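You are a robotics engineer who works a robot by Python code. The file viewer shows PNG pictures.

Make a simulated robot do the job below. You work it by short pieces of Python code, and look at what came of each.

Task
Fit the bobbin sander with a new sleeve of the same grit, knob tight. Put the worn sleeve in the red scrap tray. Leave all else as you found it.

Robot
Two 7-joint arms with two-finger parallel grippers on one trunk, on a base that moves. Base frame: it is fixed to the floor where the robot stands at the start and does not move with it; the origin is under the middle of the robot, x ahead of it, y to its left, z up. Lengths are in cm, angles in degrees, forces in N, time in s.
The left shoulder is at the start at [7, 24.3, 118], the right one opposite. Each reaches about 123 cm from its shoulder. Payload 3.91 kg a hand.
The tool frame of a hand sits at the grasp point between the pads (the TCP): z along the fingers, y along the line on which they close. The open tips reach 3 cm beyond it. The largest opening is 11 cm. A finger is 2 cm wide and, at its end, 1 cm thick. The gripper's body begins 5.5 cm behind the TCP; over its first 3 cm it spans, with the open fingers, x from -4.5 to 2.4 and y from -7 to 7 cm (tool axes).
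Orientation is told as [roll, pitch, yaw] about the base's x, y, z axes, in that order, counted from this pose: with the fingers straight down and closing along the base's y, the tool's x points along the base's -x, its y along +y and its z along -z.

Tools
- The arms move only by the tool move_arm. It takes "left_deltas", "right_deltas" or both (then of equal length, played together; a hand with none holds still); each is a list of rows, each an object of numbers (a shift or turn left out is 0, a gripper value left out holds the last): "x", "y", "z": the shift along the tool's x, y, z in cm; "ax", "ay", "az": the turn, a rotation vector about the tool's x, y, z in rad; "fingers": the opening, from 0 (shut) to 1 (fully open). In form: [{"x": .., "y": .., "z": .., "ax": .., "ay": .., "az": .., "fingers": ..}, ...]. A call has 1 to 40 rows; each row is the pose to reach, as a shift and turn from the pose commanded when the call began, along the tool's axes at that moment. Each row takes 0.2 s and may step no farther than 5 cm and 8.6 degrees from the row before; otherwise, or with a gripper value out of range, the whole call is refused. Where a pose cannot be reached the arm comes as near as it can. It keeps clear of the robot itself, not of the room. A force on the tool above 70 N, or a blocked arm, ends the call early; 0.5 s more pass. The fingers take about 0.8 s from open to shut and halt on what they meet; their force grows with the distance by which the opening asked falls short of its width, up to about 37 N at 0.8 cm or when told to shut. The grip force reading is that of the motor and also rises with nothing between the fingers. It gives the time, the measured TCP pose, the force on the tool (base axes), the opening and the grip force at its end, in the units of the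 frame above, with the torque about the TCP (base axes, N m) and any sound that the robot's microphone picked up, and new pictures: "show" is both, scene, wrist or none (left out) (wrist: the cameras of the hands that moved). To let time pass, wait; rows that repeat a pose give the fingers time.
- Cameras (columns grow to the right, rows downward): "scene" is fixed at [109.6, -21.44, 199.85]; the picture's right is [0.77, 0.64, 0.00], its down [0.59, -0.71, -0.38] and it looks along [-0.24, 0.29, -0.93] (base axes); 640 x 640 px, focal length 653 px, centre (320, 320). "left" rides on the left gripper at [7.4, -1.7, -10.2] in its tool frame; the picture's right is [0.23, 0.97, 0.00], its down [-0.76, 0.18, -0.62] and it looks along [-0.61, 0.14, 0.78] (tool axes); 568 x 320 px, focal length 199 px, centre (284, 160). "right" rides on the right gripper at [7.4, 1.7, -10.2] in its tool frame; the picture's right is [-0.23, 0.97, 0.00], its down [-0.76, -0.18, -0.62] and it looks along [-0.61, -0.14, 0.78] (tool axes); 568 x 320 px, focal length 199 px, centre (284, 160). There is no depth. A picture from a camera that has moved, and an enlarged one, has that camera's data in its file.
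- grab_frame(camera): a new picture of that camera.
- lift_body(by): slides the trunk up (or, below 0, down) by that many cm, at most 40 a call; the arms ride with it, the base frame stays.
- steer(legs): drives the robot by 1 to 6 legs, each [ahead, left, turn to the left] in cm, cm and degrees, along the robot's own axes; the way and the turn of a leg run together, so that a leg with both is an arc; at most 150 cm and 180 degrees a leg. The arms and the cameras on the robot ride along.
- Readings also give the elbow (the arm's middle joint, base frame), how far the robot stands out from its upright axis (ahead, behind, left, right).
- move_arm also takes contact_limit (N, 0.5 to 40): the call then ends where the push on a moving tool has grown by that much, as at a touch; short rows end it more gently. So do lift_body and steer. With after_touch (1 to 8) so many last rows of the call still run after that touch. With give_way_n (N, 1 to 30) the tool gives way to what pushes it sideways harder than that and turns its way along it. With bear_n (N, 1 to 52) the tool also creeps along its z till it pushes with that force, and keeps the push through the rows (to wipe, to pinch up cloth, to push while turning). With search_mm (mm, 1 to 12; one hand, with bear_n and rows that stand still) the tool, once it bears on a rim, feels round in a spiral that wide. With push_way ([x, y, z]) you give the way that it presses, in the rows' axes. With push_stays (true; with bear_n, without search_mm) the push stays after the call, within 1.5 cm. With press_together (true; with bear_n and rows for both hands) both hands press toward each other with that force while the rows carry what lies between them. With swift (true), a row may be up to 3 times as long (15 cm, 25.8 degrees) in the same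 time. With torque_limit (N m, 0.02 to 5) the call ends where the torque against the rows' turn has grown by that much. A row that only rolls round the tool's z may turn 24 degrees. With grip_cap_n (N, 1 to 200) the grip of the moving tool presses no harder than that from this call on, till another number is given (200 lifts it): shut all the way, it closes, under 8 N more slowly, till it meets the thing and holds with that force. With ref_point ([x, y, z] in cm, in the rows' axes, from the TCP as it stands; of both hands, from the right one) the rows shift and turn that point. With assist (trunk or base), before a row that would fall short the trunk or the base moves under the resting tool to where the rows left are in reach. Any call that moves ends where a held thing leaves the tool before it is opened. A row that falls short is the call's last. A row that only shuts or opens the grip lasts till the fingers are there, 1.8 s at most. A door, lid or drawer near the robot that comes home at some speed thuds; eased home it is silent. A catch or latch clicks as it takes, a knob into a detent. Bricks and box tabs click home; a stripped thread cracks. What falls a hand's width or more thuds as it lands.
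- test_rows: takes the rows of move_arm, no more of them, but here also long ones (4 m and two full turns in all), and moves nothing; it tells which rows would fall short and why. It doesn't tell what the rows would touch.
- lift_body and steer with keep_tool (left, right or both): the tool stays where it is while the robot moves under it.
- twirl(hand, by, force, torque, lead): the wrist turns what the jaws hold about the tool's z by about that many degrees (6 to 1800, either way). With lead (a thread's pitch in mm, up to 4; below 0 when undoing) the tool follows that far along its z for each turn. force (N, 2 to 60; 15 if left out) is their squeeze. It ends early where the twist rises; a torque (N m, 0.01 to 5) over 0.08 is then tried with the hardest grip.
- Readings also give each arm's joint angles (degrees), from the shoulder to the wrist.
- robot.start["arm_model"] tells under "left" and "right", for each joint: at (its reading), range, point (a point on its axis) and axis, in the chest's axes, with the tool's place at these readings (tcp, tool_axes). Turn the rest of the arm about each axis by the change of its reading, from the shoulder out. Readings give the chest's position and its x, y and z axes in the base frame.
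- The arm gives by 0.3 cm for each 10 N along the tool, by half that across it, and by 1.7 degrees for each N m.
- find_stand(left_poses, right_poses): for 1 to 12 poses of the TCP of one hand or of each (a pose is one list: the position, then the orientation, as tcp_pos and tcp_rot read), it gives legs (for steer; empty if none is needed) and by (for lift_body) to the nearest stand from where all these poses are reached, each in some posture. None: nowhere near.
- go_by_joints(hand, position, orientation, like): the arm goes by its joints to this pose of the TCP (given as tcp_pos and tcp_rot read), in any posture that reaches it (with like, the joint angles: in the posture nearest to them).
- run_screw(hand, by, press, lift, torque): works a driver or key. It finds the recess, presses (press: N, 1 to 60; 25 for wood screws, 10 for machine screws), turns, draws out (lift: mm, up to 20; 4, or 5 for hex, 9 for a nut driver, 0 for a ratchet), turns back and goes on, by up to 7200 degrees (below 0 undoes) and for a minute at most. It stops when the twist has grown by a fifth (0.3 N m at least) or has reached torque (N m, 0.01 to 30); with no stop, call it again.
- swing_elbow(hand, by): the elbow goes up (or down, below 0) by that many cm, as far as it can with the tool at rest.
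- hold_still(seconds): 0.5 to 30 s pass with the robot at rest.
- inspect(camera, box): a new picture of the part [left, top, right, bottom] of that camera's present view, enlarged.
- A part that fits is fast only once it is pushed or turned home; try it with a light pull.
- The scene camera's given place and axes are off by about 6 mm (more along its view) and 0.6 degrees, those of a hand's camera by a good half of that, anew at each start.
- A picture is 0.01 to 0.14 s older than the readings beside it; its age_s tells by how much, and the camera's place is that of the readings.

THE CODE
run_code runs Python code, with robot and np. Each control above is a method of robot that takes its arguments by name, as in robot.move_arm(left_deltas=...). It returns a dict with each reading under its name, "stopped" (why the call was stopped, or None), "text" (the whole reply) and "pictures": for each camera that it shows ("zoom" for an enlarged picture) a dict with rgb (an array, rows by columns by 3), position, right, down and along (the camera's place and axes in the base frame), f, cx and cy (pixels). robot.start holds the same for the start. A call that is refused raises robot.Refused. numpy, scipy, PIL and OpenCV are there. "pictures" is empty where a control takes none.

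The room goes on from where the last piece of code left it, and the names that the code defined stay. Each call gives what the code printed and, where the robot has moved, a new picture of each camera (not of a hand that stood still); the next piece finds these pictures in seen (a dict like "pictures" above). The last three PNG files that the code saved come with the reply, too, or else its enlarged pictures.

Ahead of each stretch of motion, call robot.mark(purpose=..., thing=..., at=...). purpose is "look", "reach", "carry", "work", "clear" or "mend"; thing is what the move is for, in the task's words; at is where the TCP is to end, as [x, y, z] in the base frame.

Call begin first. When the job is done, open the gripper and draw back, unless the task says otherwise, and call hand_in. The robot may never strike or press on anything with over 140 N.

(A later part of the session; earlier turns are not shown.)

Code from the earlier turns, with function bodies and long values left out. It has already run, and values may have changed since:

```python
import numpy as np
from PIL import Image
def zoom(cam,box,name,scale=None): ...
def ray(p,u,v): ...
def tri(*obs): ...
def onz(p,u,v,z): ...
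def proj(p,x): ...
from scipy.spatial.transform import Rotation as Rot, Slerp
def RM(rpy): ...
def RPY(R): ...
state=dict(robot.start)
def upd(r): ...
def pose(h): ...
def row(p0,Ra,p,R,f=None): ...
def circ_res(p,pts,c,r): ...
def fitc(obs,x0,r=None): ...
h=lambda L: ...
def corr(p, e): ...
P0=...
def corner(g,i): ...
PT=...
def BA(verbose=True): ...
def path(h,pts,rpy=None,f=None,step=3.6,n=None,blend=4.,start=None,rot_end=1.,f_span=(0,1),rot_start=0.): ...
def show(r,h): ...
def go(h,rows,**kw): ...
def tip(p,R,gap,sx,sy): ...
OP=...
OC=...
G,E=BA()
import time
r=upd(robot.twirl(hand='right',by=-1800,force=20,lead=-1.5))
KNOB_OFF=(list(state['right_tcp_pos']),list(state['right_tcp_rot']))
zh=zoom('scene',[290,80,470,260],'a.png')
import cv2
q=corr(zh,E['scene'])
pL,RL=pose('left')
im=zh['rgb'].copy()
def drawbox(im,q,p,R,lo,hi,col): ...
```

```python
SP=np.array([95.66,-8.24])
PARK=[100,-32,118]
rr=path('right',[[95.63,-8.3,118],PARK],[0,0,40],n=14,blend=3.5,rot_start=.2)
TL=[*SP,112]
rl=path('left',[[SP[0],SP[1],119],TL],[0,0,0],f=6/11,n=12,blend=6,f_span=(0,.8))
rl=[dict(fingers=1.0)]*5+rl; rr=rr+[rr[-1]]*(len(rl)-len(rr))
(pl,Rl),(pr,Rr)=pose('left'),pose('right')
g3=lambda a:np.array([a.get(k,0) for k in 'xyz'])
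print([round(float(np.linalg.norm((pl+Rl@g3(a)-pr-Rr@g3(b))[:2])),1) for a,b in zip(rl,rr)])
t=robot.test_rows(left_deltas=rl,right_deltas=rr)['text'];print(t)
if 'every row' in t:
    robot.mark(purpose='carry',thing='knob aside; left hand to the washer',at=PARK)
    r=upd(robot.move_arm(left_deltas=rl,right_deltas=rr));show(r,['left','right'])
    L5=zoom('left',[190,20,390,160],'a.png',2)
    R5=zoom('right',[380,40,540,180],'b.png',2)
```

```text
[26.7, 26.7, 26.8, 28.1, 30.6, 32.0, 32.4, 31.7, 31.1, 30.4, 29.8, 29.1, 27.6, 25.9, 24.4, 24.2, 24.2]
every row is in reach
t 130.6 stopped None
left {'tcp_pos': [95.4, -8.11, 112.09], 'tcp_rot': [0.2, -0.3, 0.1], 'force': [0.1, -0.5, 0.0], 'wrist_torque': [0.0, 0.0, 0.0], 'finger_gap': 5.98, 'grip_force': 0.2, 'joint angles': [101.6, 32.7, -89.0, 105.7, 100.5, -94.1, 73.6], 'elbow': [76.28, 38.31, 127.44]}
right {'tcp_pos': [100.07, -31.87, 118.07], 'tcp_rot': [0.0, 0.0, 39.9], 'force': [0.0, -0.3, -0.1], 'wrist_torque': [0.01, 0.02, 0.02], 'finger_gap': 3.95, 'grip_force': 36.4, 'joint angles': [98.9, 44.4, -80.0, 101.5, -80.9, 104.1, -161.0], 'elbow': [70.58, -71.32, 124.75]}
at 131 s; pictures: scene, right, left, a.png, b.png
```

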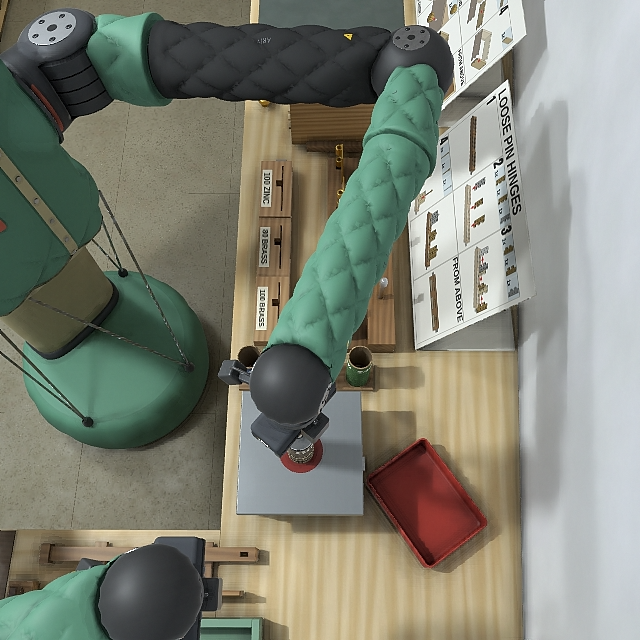

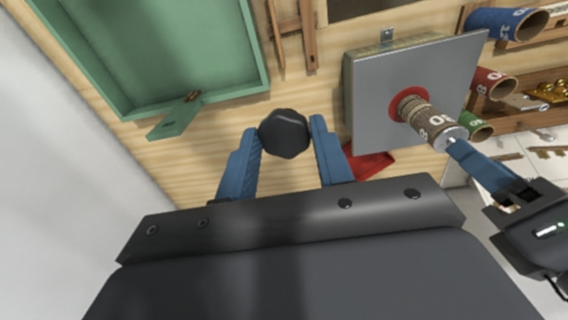

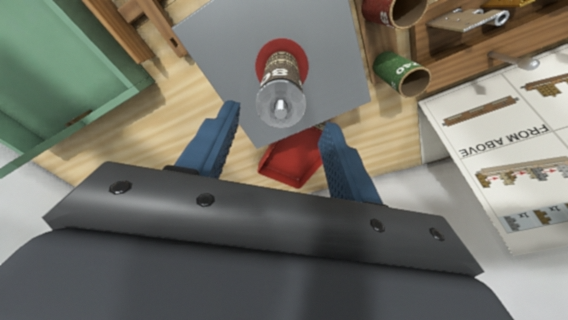

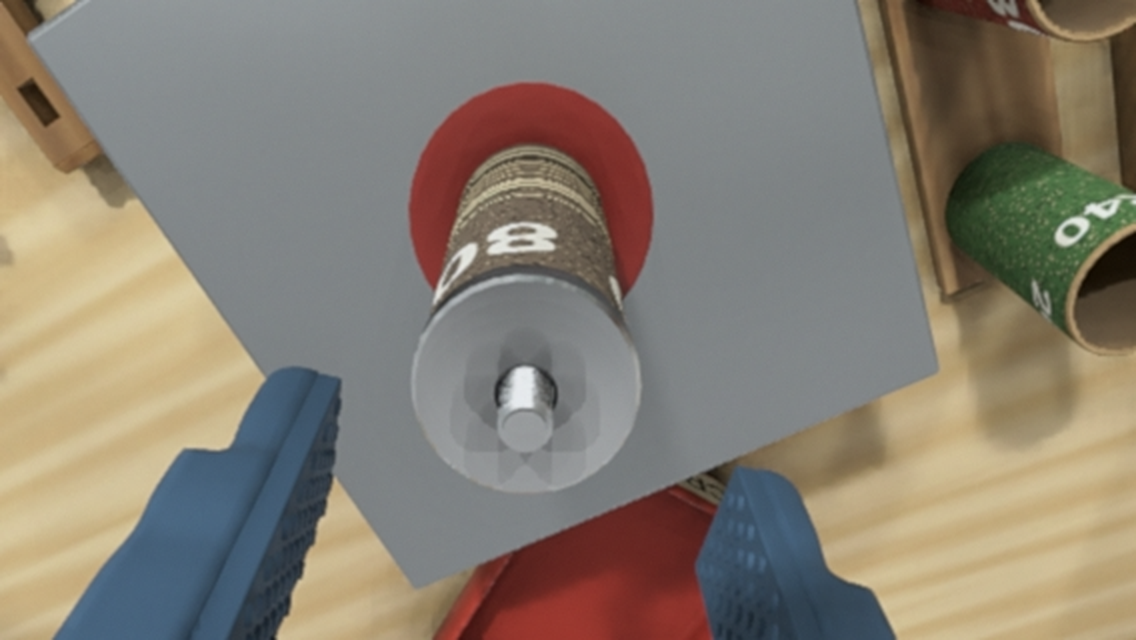

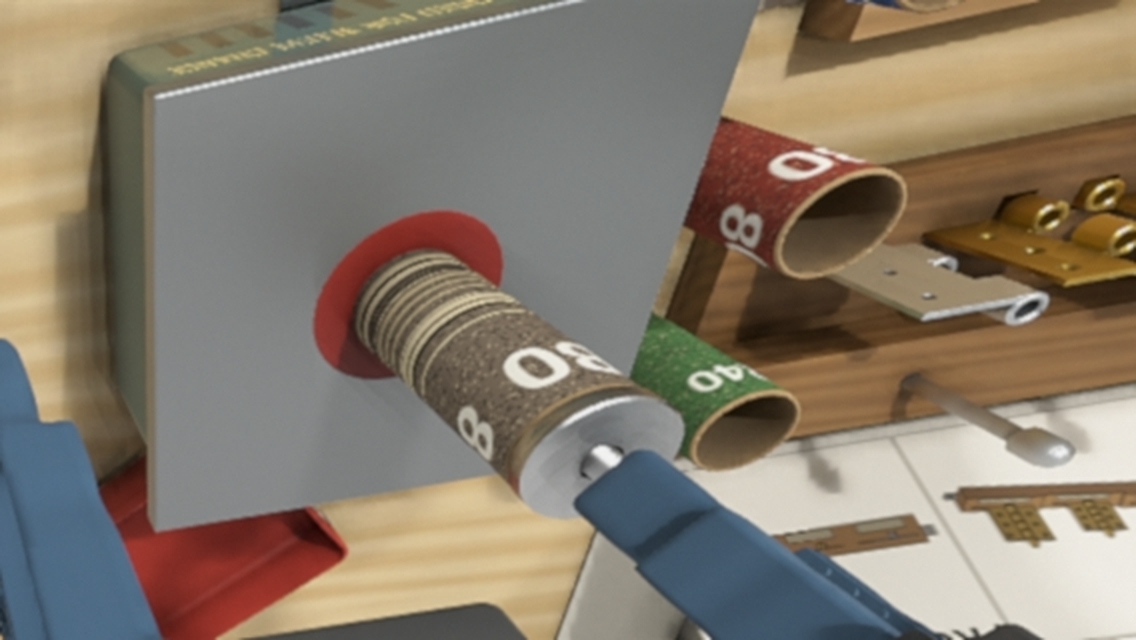

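```python
pL,RL=pose('left');gap=state['left_finger_gap']
PT.update(u1=tip(pL,RL,gap,1,-1),u2=tip(pL,RL,gap,1,1),u3=tip(pL,RL,gap,-1,1),stud=lambda g:[g['sx'],g['sy'],g['zstud']])
P0.update(zstud=107.)
OP+=[('left',L5,'c3',28/2,39/2),('left',L5,'c2',415/2,589/2),('left',L5,'c1',938/2,371/2),('left',L5,'stud',524/2,430/2),
     ('left',L5,'u1',341/2,378/2),('left',L5,'u2',738/2,466/2),('left',L5,'u3',697/2,565/2),
     ('right',R5,'c3',154/2,96/2),('right',R5,'c2',158/2,531/2),('right',R5,'red',840/2,222/2),('right',R5,'green',745/2,431/2)]
washL=h([(527,277),(470,289),(428,325),(412,380),(428,443),(470,480),(527,493),(590,474),(628,432),(641,380),(622,322),(580,288)])
OC+=[('left',L5,'disc',h([(532,82),(470,99),(425,145),(409,208),(420,265),(590,99),(636,145),(654,208),(643,268)])),('left',L5,'wash',washL),
     ('right',R5,'disc',h([(450,210),(490,226),(502,262),(390,226),(335,272),(314,325),(330,364),(370,378)])),
     ('right',R5,'wash',h([(635,395),(670,405),(683,432),(585,409),(540,445),(520,485),(535,510),(565,518)])),
     ('right',R5,'stop',h([(590,385),(550,405),(520,440),(507,475)]))]
G,E=BA()
q=corr(L5,E['left'])
print('washer from left',fitc([(q,washL)],[95.7,-8.2,105.4,2.17],G['rw']))
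print('stud dia',np.linalg.norm(onz(q,498/2,430/2,G['zstud'])-onz(q,551/2,430/2,G['zstud'])),'hole',np.linalg.norm(onz(q,494/2,396/2,G['zw'])-onz(q,558/2,396/2,G['zw'])))
R6=zoom('right',[432,120,482,160],'b.png',2)
im=np.array(Image.open('b.png'));qq=corr(R6,E['right'])
for z,col in [(G['zw'],(255,0,0)),(G['zs'],(0,255,0))]:
    for a in np.radians(np.arange(0,360,10)):
        cv2.circle(im,tuple(int(2*v) for v in proj(qq,[G['sx']+G['rw']*np.cos(a),G['sy']+G['rw']*np.sin(a),z])),2,col,-1)
Image.fromarray(im).save('b.png')
```

```text
{'sx': (95.77, 0.04), 'sy': (-8.35, 0.04), 'zt': (93.36, 0.08), 'yaw': (39.85, 0.1), 'half': (9.9, 0.02), 'rd': (3.56, 0.02), 'zs': (104.55, 0.11), 'rs': (2.12, 0.05), 'zw': (105.37, 0.08), 'rw': (2.17, 0.02), 'zk': (108.51, 0.08), 'rx': (85.87, 0.06), 'ry': (4.24, 0.06), 'zn': (93.19, 0.09), 'bx': (78.59, 0.07), 'by': (-1.85, 0.06), 'gx': (93.15, 0.06), 'gy': (10.34, 0.06), 'boltx': (78.16, 0.09), 'bolty': (4.23, 0.12), 'boltz': (81.43, 0.23), 'w': (0.95, 0.04), 'zstud': (106.98, 0.24)}
{'scene': array([-0.59,  0.13, -0.55,  0.3 ,  0.32,  0.53]), 'left': array([ 0.38,  0.06, -0.38,  0.03,  0.42,  0.72]), 'right': array([ 0.19,  0.45, -0.44, -0.33, -0.01, -0.46])}
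rms 0.6763824491591875 max 3.1536777621515197
washer from left (array([ 95.68,  -8.35, 105.58,   2.17]), np.float64(0.04))
stud dia 0.9459386872308362 hole 1.2345444503945557
at 131 s; pictures: b.png
```

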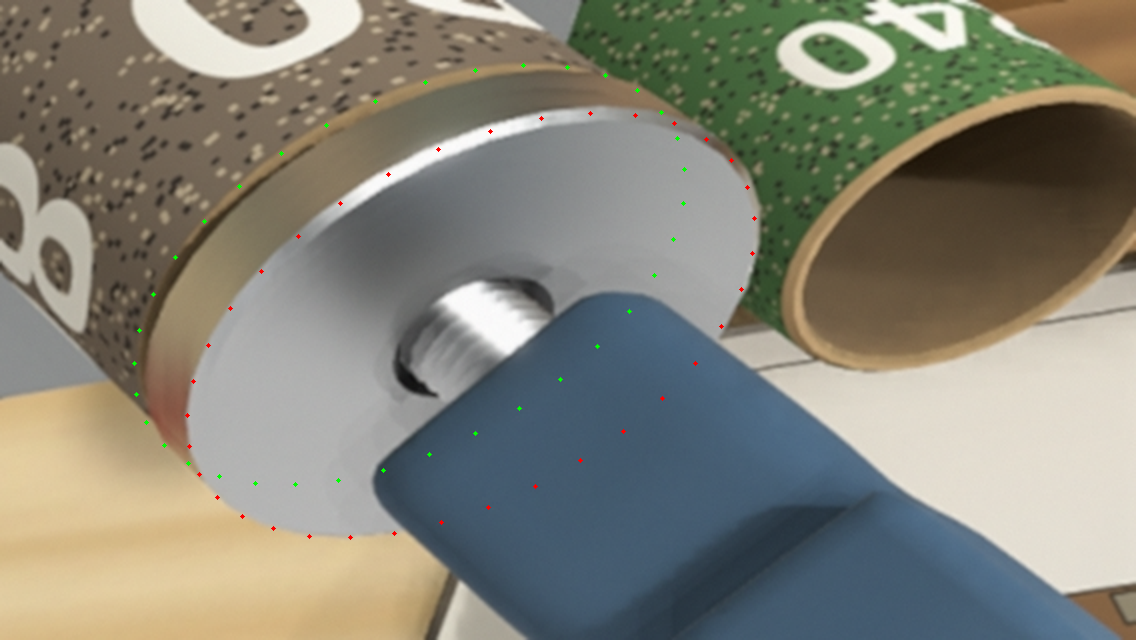

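```python
SP=np.array([95.72,-8.3])
T=[*SP,107.8]
robot.mark(purpose='reach',thing='washer',at=T)
rows=path('left',[T],[0,0,0],f=5.3/11,n=5)
rows+=[dict(rows[-1],fingers=0.)]
r=go('left',rows,grip_cap_n=14)
L6=zoom('left',[210,70,360,180],'a.png',2)
R6=zoom('right',[420,105,500,165],'b.png',2)
```

```text
t 133.9 stopped None
left {'tcp_pos': [95.68, -8.35, 108.07], 'tcp_rot': [0.1, 0.5, -0.3], 'force': [-1.4, 5.1, 0.4], 'wrist_torque': [0.15, 0.03, -0.01], 'finger_gap': 4.03, 'grip_force': 11.4, 'joint angles': [99.5, 32.5, -90.8, 105.8, 98.7, -92.1, 73.1], 'elbow': [76.67, 38.5, 125.72]}
at 134 s; pictures: scene, left, a.png, b.png
```

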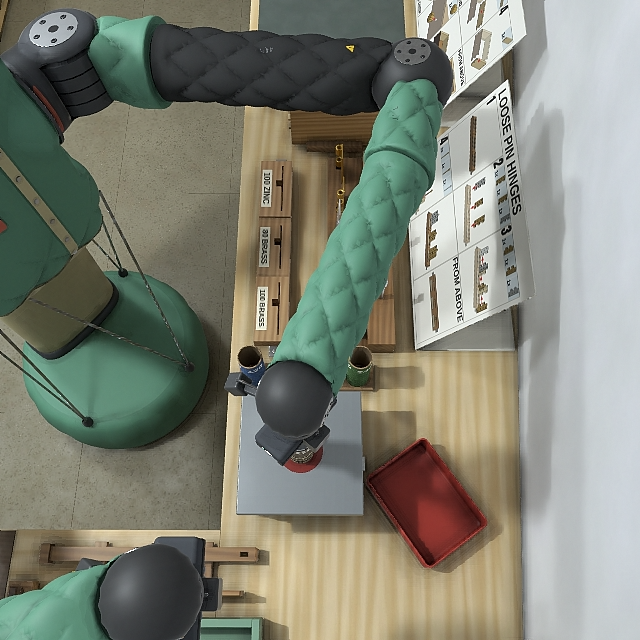

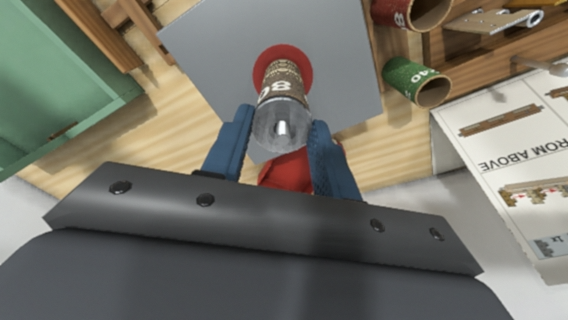

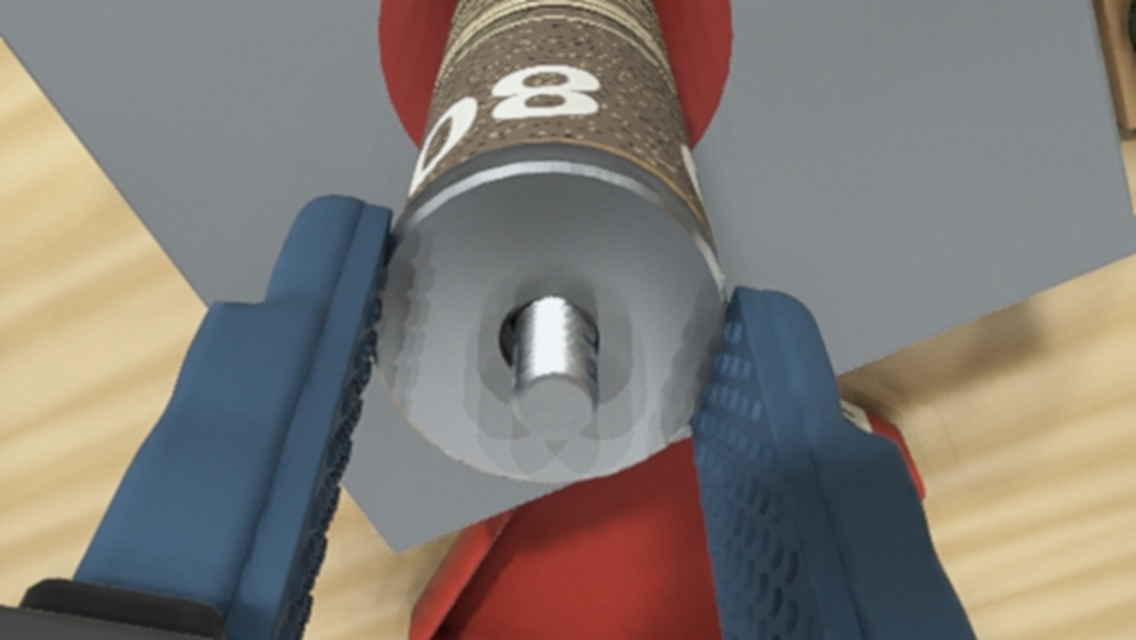

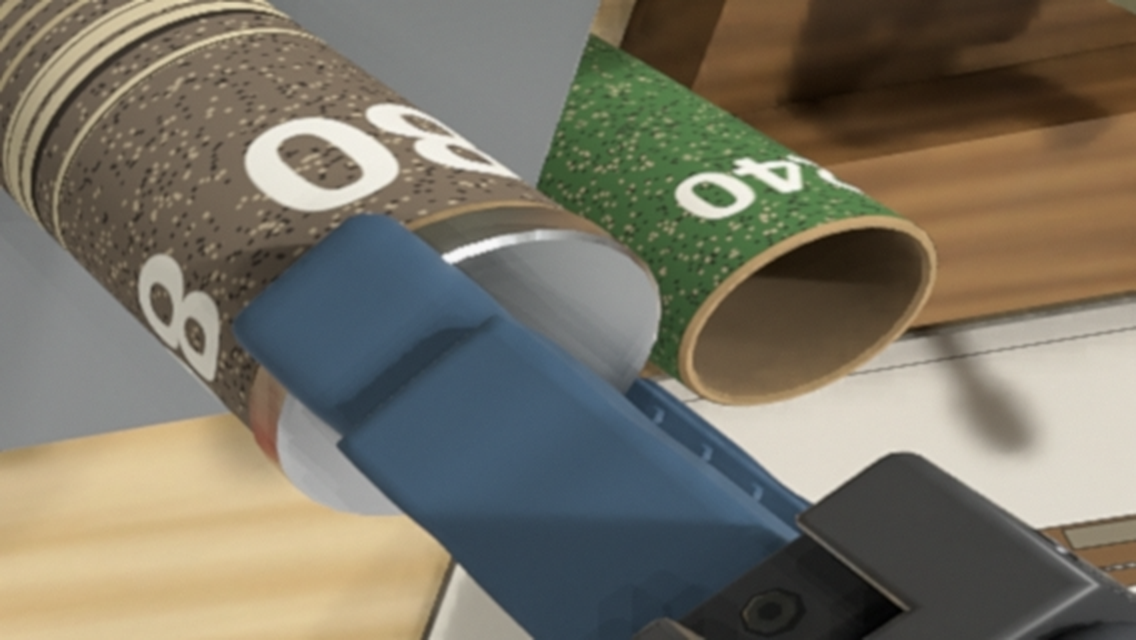

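```python
pL,RL=pose('left');gap=state['left_finger_gap']
qq=corr(R6,E['right']);im=np.array(Image.open('b.png'))
def dots(im,q,P,col,s=2):
    for x in P: cv2.circle(im,tuple(int(s*v) for v in proj(q,x)),2,col,-1)
ring=lambda c,r,z:[[c[0]+r*np.cos(a),c[1]+r*np.sin(a),z] for a in np.radians(np.arange(0,360,8))]
for qx,fn in((qq,'b.png'),(corr(L6,E['left']),'a.png')):
    im=np.array(Image.open(fn))
    dots(im,qx,ring([G['sx'],G['sy']],G['rw'],G['zw']),(255,0,0));dots(im,qx,ring([G['sx'],G['sy']],G['rw'],G['zs']),(0,255,0))
    for sy in(-1,1):
        dots(im,qx,[pL+RL@np.array([x,sy*gap/2,3]) for x in np.linspace(-1,1,9)],(255,255,0))
        dots(im,qx,[pL+RL@np.array([x,sy*(gap/2+1),3]) for x in np.linspace(-1,1,9)],(0,255,255))
    Image.fromarray(im).save(fn)
```

```text
at 134 s; pictures: b.png, a.png
```

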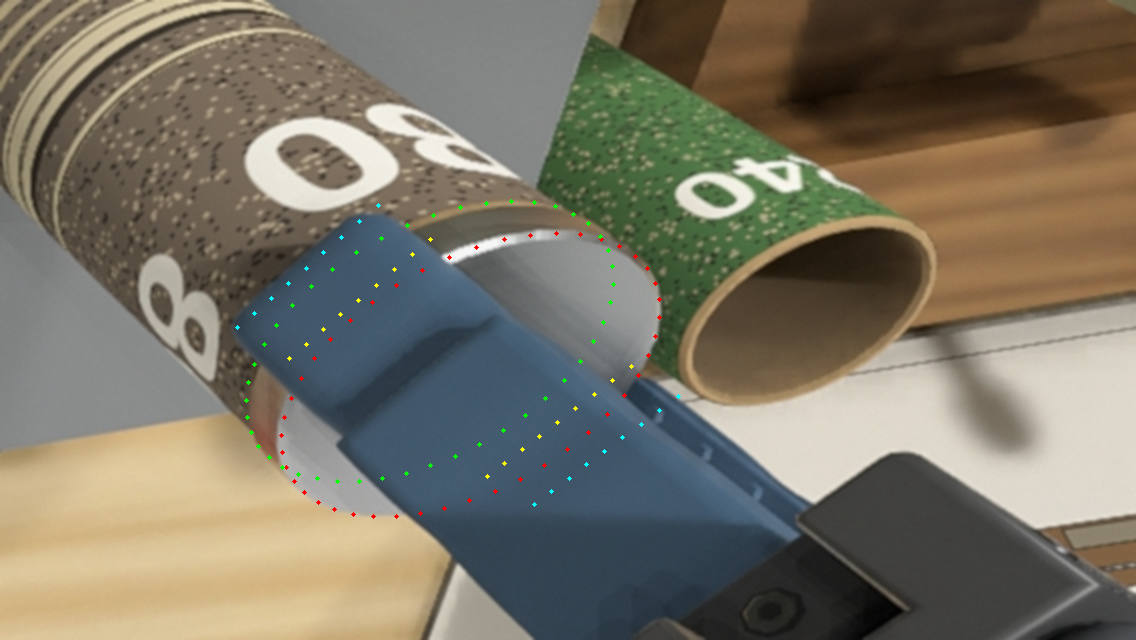

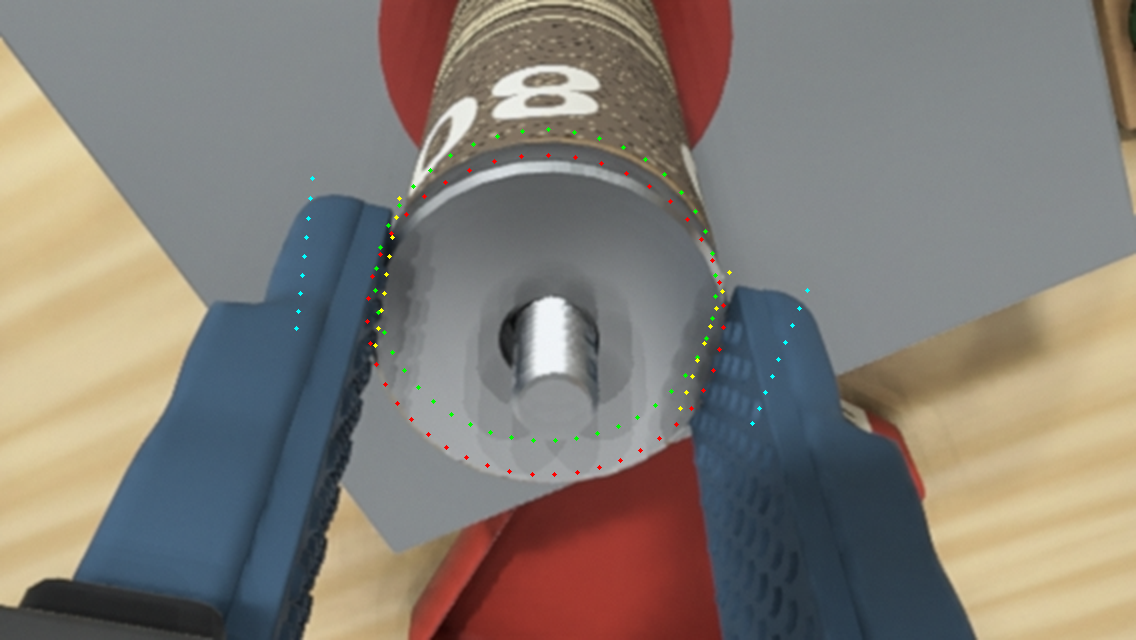

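```python
robot.mark(purpose='mend',thing='washer',at=[95.7,-8.24,107.77])
rows=[dict(fingers=4.8/11),dict(y=0.17,z=0.3,fingers=4.8/11),dict(y=0.17,z=0.3,fingers=0.)]
r=go('left',rows,grip_cap_n=16)
L6=zoom('left',[210,70,360,180],'a.png',2)
R6=zoom('right',[420,105,500,165],'b.png',2)
```

```text
t 136.4 stopped None
left {'tcp_pos': [95.9, -8.21, 107.57], 'tcp_rot': [0.2, 0.2, -0.4], 'force': [1.7, -0.5, 4.1], 'wrist_torque': [-0.02, -0.06, -0.05], 'finger_gap': 4.03, 'grip_force': 14.0, 'joint angles': [99.2, 32.6, -90.9, 105.9, 98.1, -91.8, 73.0], 'elbow': [76.57, 38.57, 125.39]}
at 136 s; pictures: scene, left, a.png, b.png
```

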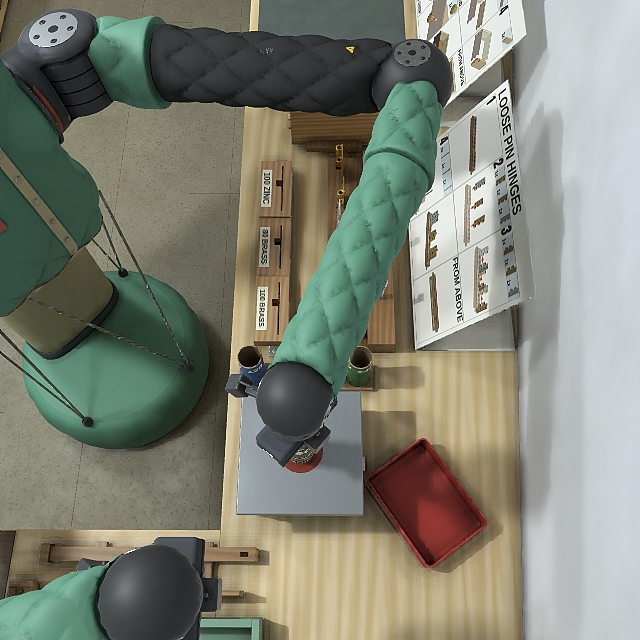

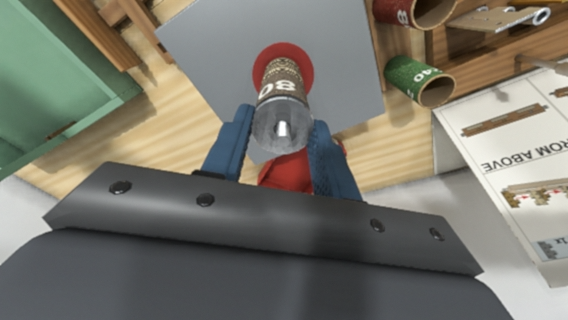

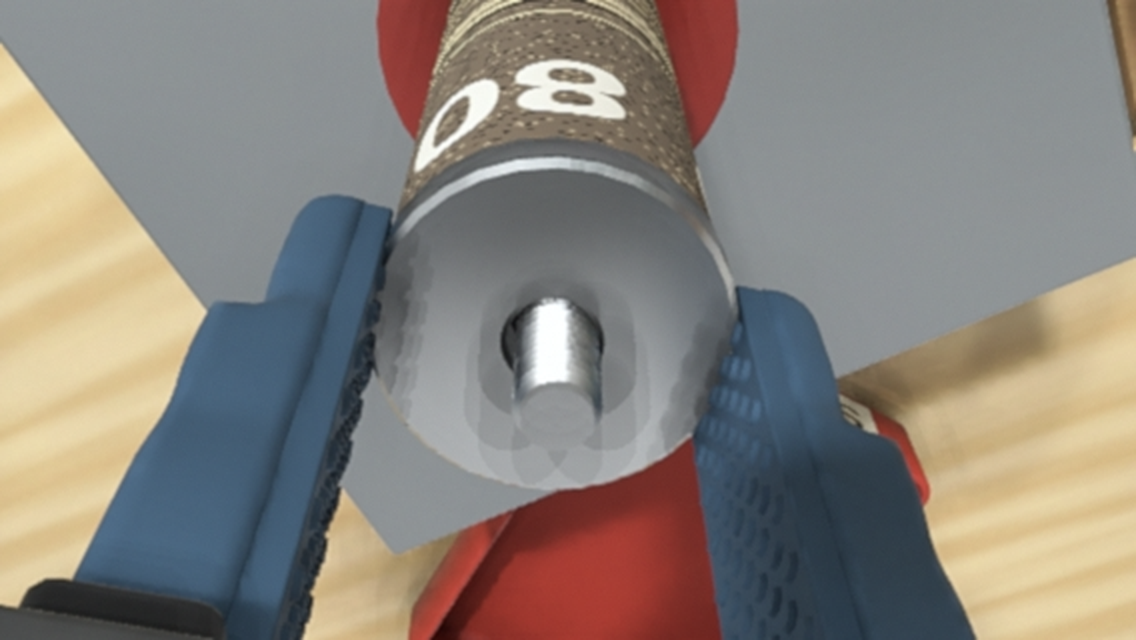

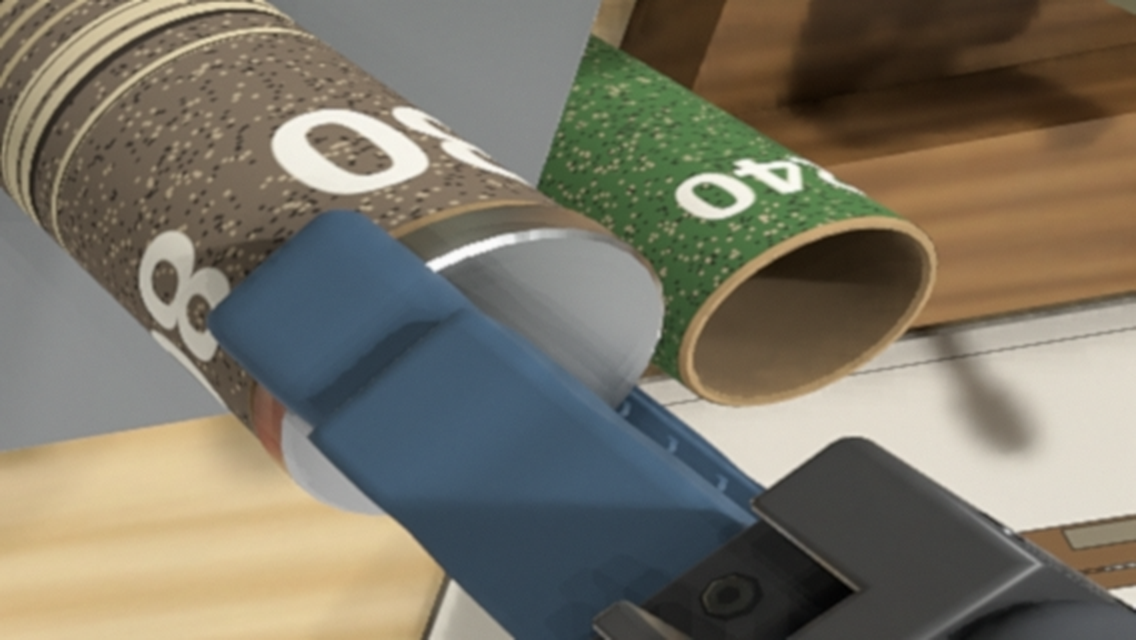

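```python
CMD={'left':(np.array([95.88,-8.21,107.45]),RM([0.1,0.2,-0.3])),'right':(np.array([100.05,-31.9,118.05]),RM([0,0,39.9]))}
def adv(h,rw):
    p,R=CMD[h];g=lambda ks:np.array([rw.get(k,0) for k in ks])
    CMD[h]=(p+R@g('xyz'),R@Rot.from_rotvec(g(['ax','ay','az'])).as_matrix())
def P(h,pts,rpy=None,**kw): return path(h,pts,rpy,start=CMD[h],**kw)
def go(h,rows,**kw):
    r=upd(robot.move_arm(**{h+'_deltas':rows},**kw));show(r,h)
    if r['stopped'] is None and 'bear_n' not in kw and 'give_way_n' not in kw: adv(h,rows[-1])
    else: CMD[h]=pose(h);print(r['text'])
    print('cmd',CMD[h][0].round(2),RPY(CMD[h][1]).round(1));return r
robot.mark(purpose='carry',thing='washer',at=[86.3,-7.4,96.4])
r=go('left',P('left',[[95.85,-8.21,108.6]],n=3))
L6=zoom('left',[210,70,360,180],'a.png',2)
R6=zoom('right',[420,105,500,165],'b.png',2)
```

```text
t 137.8 stopped None
left {'tcp_pos': [95.85, -8.13, 108.55], 'tcp_rot': [0.3, 0.3, -0.4], 'force': [-0.3, -0.6, -1.1], 'wrist_torque': [0.0, -0.02, 0.0], 'finger_gap': 4.02, 'grip_force': 15.2, 'joint angles': [99.6, 32.6, -90.4, 105.8, 98.7, -92.5, 73.0], 'elbow': [76.78, 38.36, 125.88]}
cmd [ 95.85  -8.21 108.6 ] [ 0.1  0.2 -0.3]
at 138 s; pictures: scene, left, a.png, b.png
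```

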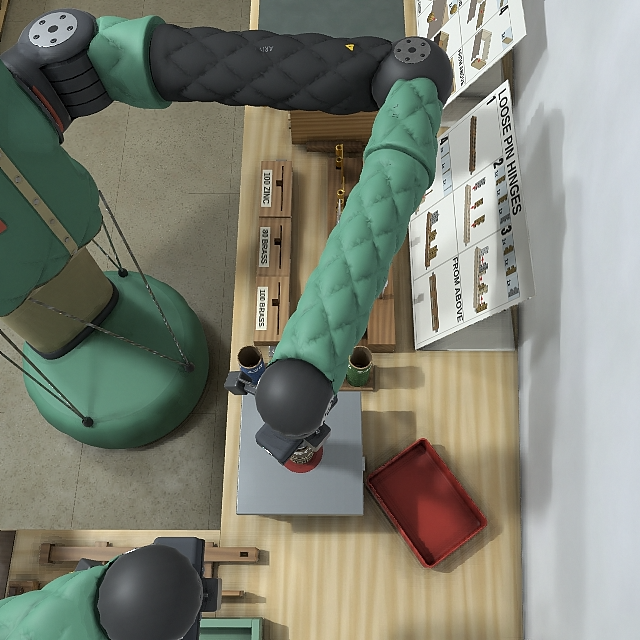

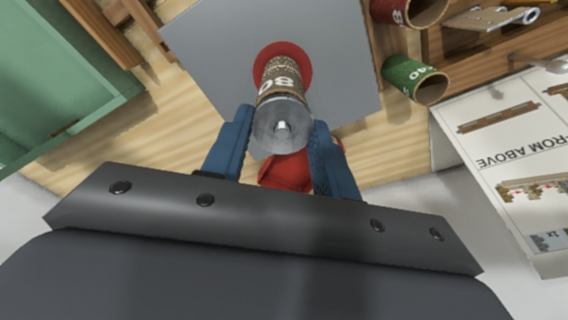

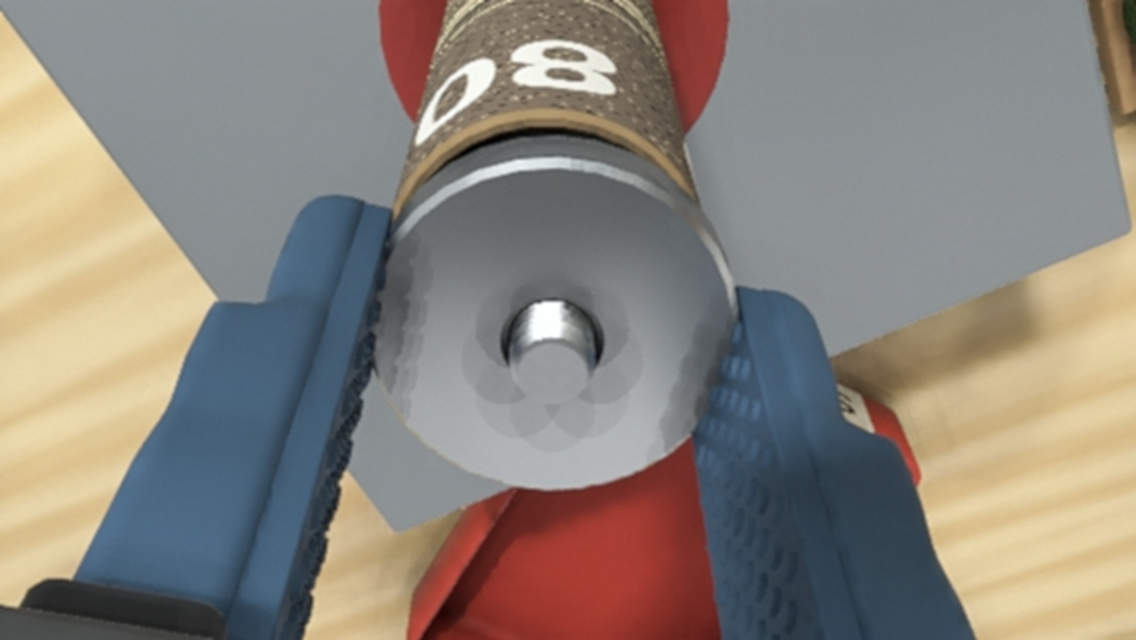

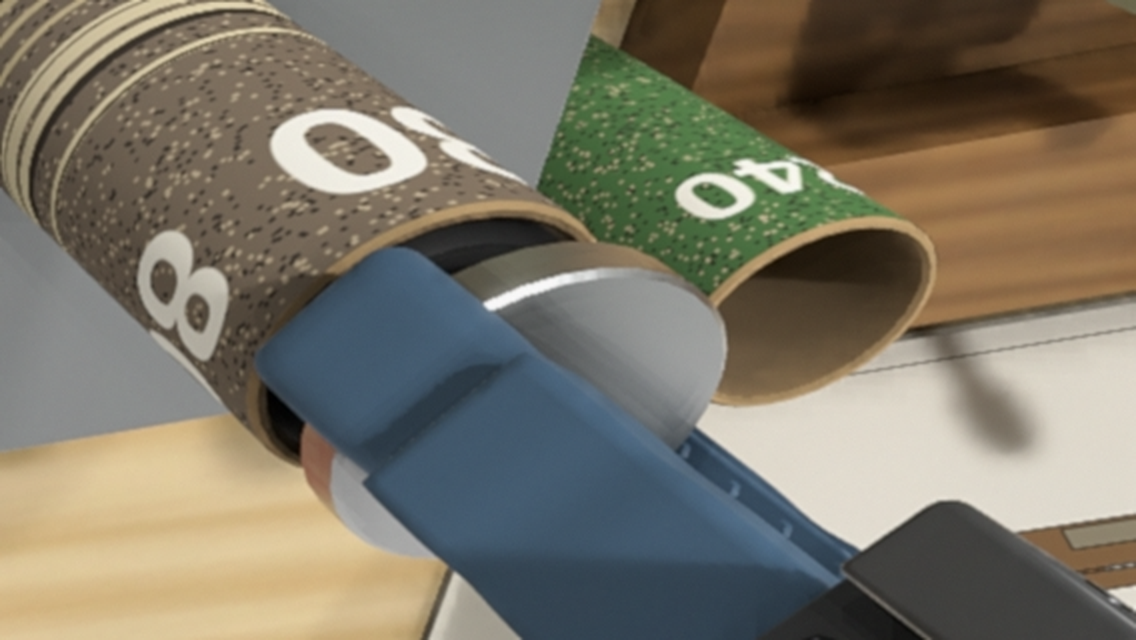

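```python
WREF=(pose('left'),L6)
WP=np.array([86.4,-7.45])
robot.mark(purpose='carry',thing='washer',at=[*WP,96.4])
r=go('left',P('left',[[95.85,-8.21,113],[*WP,113],[*WP,97.3]],[0,0,0],blend=[2.2,3.5],step=2.8))
r=go('left',P('left',[[*WP,95.9]],n=6),contact_limit=4)
L7=zoom('left',[210,70,360,180],'a.png',2)
R7=zoom('right',[380,20,500,110],'b.png',2)
```

```text
t 140.8 stopped None
left {'tcp_pos': [86.4, -7.59, 97.35], 'tcp_rot': [-0.3, 0.2, 0.2], 'force': [-1.0, -0.3, -0.9], 'wrist_torque': [0.02, -0.01, 0.0], 'finger_gap': 4.02, 'grip_force': 14.4, 'joint angles': [93.8, 36.3, -95.2, 119.6, 90.8, -85.6, 83.3], 'elbow': [75.7, 41.64, 120.55]}
cmd [86.4  -7.45 97.3 ] [-0.  0.  0.]
t 142.4 stopped stopped in row 5 (left hand): the force on the tool changed by as much as was asked; the commanded pose now lies on the row's line, as far along as the tool got
left {'tcp_pos': [86.23, -7.48, 96.55], 'tcp_rot': [-0.2, 0.1, 0.1], 'force': [0.8, 1.6, 1.1], 'wrist_torque': [0.0, -0.01, 0.0], 'finger_gap': 4.02, 'grip_force': 14.7, 'joint angles': [93.1, 36.3, -95.5, 119.6, 90.0, -85.3, 83.3], 'elbow': [75.5, 41.48, 120.08]}
time: 142.4
left_tcp_pos: [86.23, -7.48, 96.55]
left_tcp_rot: [-0.2, 0.1, 0.1]
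left_force: [0.8, 1.6, 1.1]
left_wrist_torque: [0.0, -0.01, 0.0]
left_finger_gap: 4.02
left_grip_force: 14.7
left_joint angles: [93.1, 36.3, -95.5, 119.6, 90.0, -85.3, 83.3]
left_elbow: [75.5, 41.48, 120.08]
right_tcp_pos: [100.09, -31.88, 118.05]
right_tcp_rot: [0.1, 0.0, 39.9]
right_force: [-0.6, 0.0, 0.5]
right_wrist_torque: [0.04, 0.01, 0.03]
right_finger_gap: 3.95
right_grip_force: 36.8
right_joint angles: [99.5, 44.4, -80.8, 101.5, -80.6, 103.7, -161.1]
right_elbow: [70.56, -71.16, 125.39]
left joints allow a turn about the tool's z of: [250.0, -90.0]
trunk travel left (down, up): [-62.4, 31.6]
robot x, y, heading: [22.96, -11.82, 0.1]
stands out: [83.2, 27.0, 61.3, 68.4]
chest position: [24.17, -11.98, 117.84]
chest axes: [[0.9999, 0.0011, -0.0105], [-0.0011, 1.0, 0.0008], [0.0105, -0.0008, 0.9999]]
stopped in row 5 (left hand): the force on the tool changed by as much as was asked; the commanded pose now lies on the row's line, as far along as the tool got
cmd [86.23 -7.48 96.55] [-0.2  0.1  0.1]
at 142 s; pictures: scene, left, a.png, b.png
```

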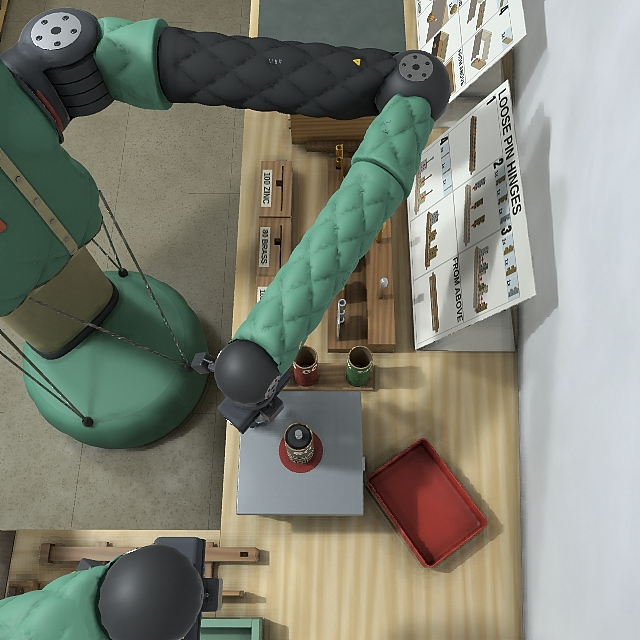

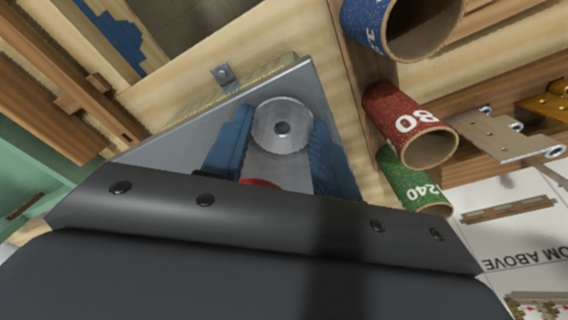

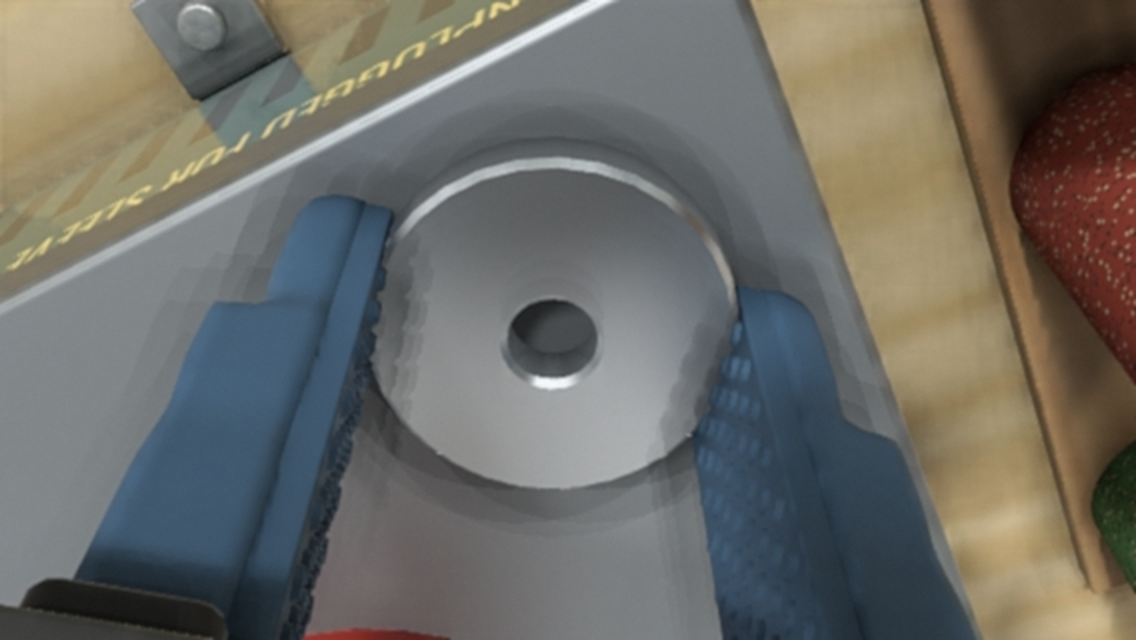

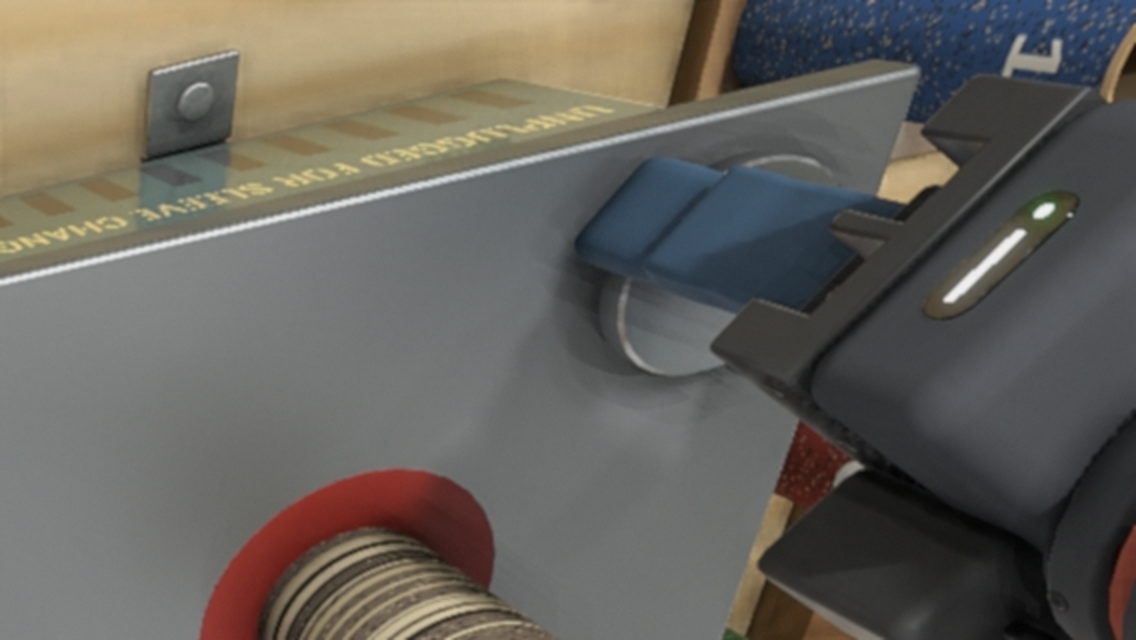

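```python
WSET=pose('left')
zd=zoom('scene',[270,410,330,470],'c.png')
CMD['left']=(np.array([86.35,-7.45,96.55]),RM([0,0,0]))
robot.mark(purpose='clear',thing='washer',at=[86.35,-7.45,112])
r=go('left',[dict(fingers=5.4/11)])
SP=np.array([95.75,-8.23])
T=[*SP,103.9]
robot.mark(purpose='reach',thing='worn sleeve',at=T)
rows=P('left',[[86.35,-7.45,113],[*SP,113],T],[0,0,0],f=5.8/11,blend=[3.5,3],step=2.8)
rows+=[rows[-1]]
r=go('left',rows)
r=go('left',[dict(fingers=0.)],grip_cap_n=12)
L8=zoom('left',[200,70,370,200],'a.png',2)
R8=zoom('right',[390,70,510,170],'b.png',2)
```

```text
t 142.9 stopped None
left {'tcp_pos': [86.23, -7.49, 96.55], 'tcp_rot': [-0.1, 0.2, 0.3], 'force': [-1.3, 0.2, 1.1], 'mean force': [-0.26, -0.02, 0.72], 'wrist_torque': [0.06, 0.04, 0.04], 'finger_gap': 5.44, 'grip_force': 0.0, 'joint angles': [93.1, 36.3, -95.5, 119.5, 90.1, -85.4, 83.3], 'elbow': [75.65, 41.54, 119.86]}
cmd [86.35 -7.45 96.55] [0. 0. 0.]
t 146.3 stopped None
left {'tcp_pos': [95.86, -8.18, 103.8], 'tcp_rot': [0.0, 0.2, 0.3], 'force': [0.0, 0.5, 0.2], 'wrist_torque': [0.01, 0.0, -0.02], 'finger_gap': 5.75, 'grip_force': 0.1, 'joint angles': [96.7, 32.9, -92.2, 106.7, 95.4, -89.6, 73.8], 'elbow': [76.62, 38.84, 123.42]}
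cmd [ 95.75  -8.23 103.9 ] [0. 0. 0.]
t 148.0 stopped None
left {'tcp_pos': [95.83, -8.18, 103.83], 'tcp_rot': [0.1, 0.3, 0.3], 'force': [-0.4, -0.7, 1.2], 'mean force': [0.05, 0.13, 0.26], 'wrist_torque': [0.03, -0.01, -0.02], 'finger_gap': 4.08, 'grip_force': 10.8, 'joint angles': [96.7, 32.9, -92.1, 106.6, 95.5, -89.8, 73.8], 'elbow': [76.87, 38.48, 123.32]}
cmd [ 95.75  -8.23 103.9 ] [0. 0. 0.]
at 148 s; pictures: scene, left, c.png, a.png, b.png
```

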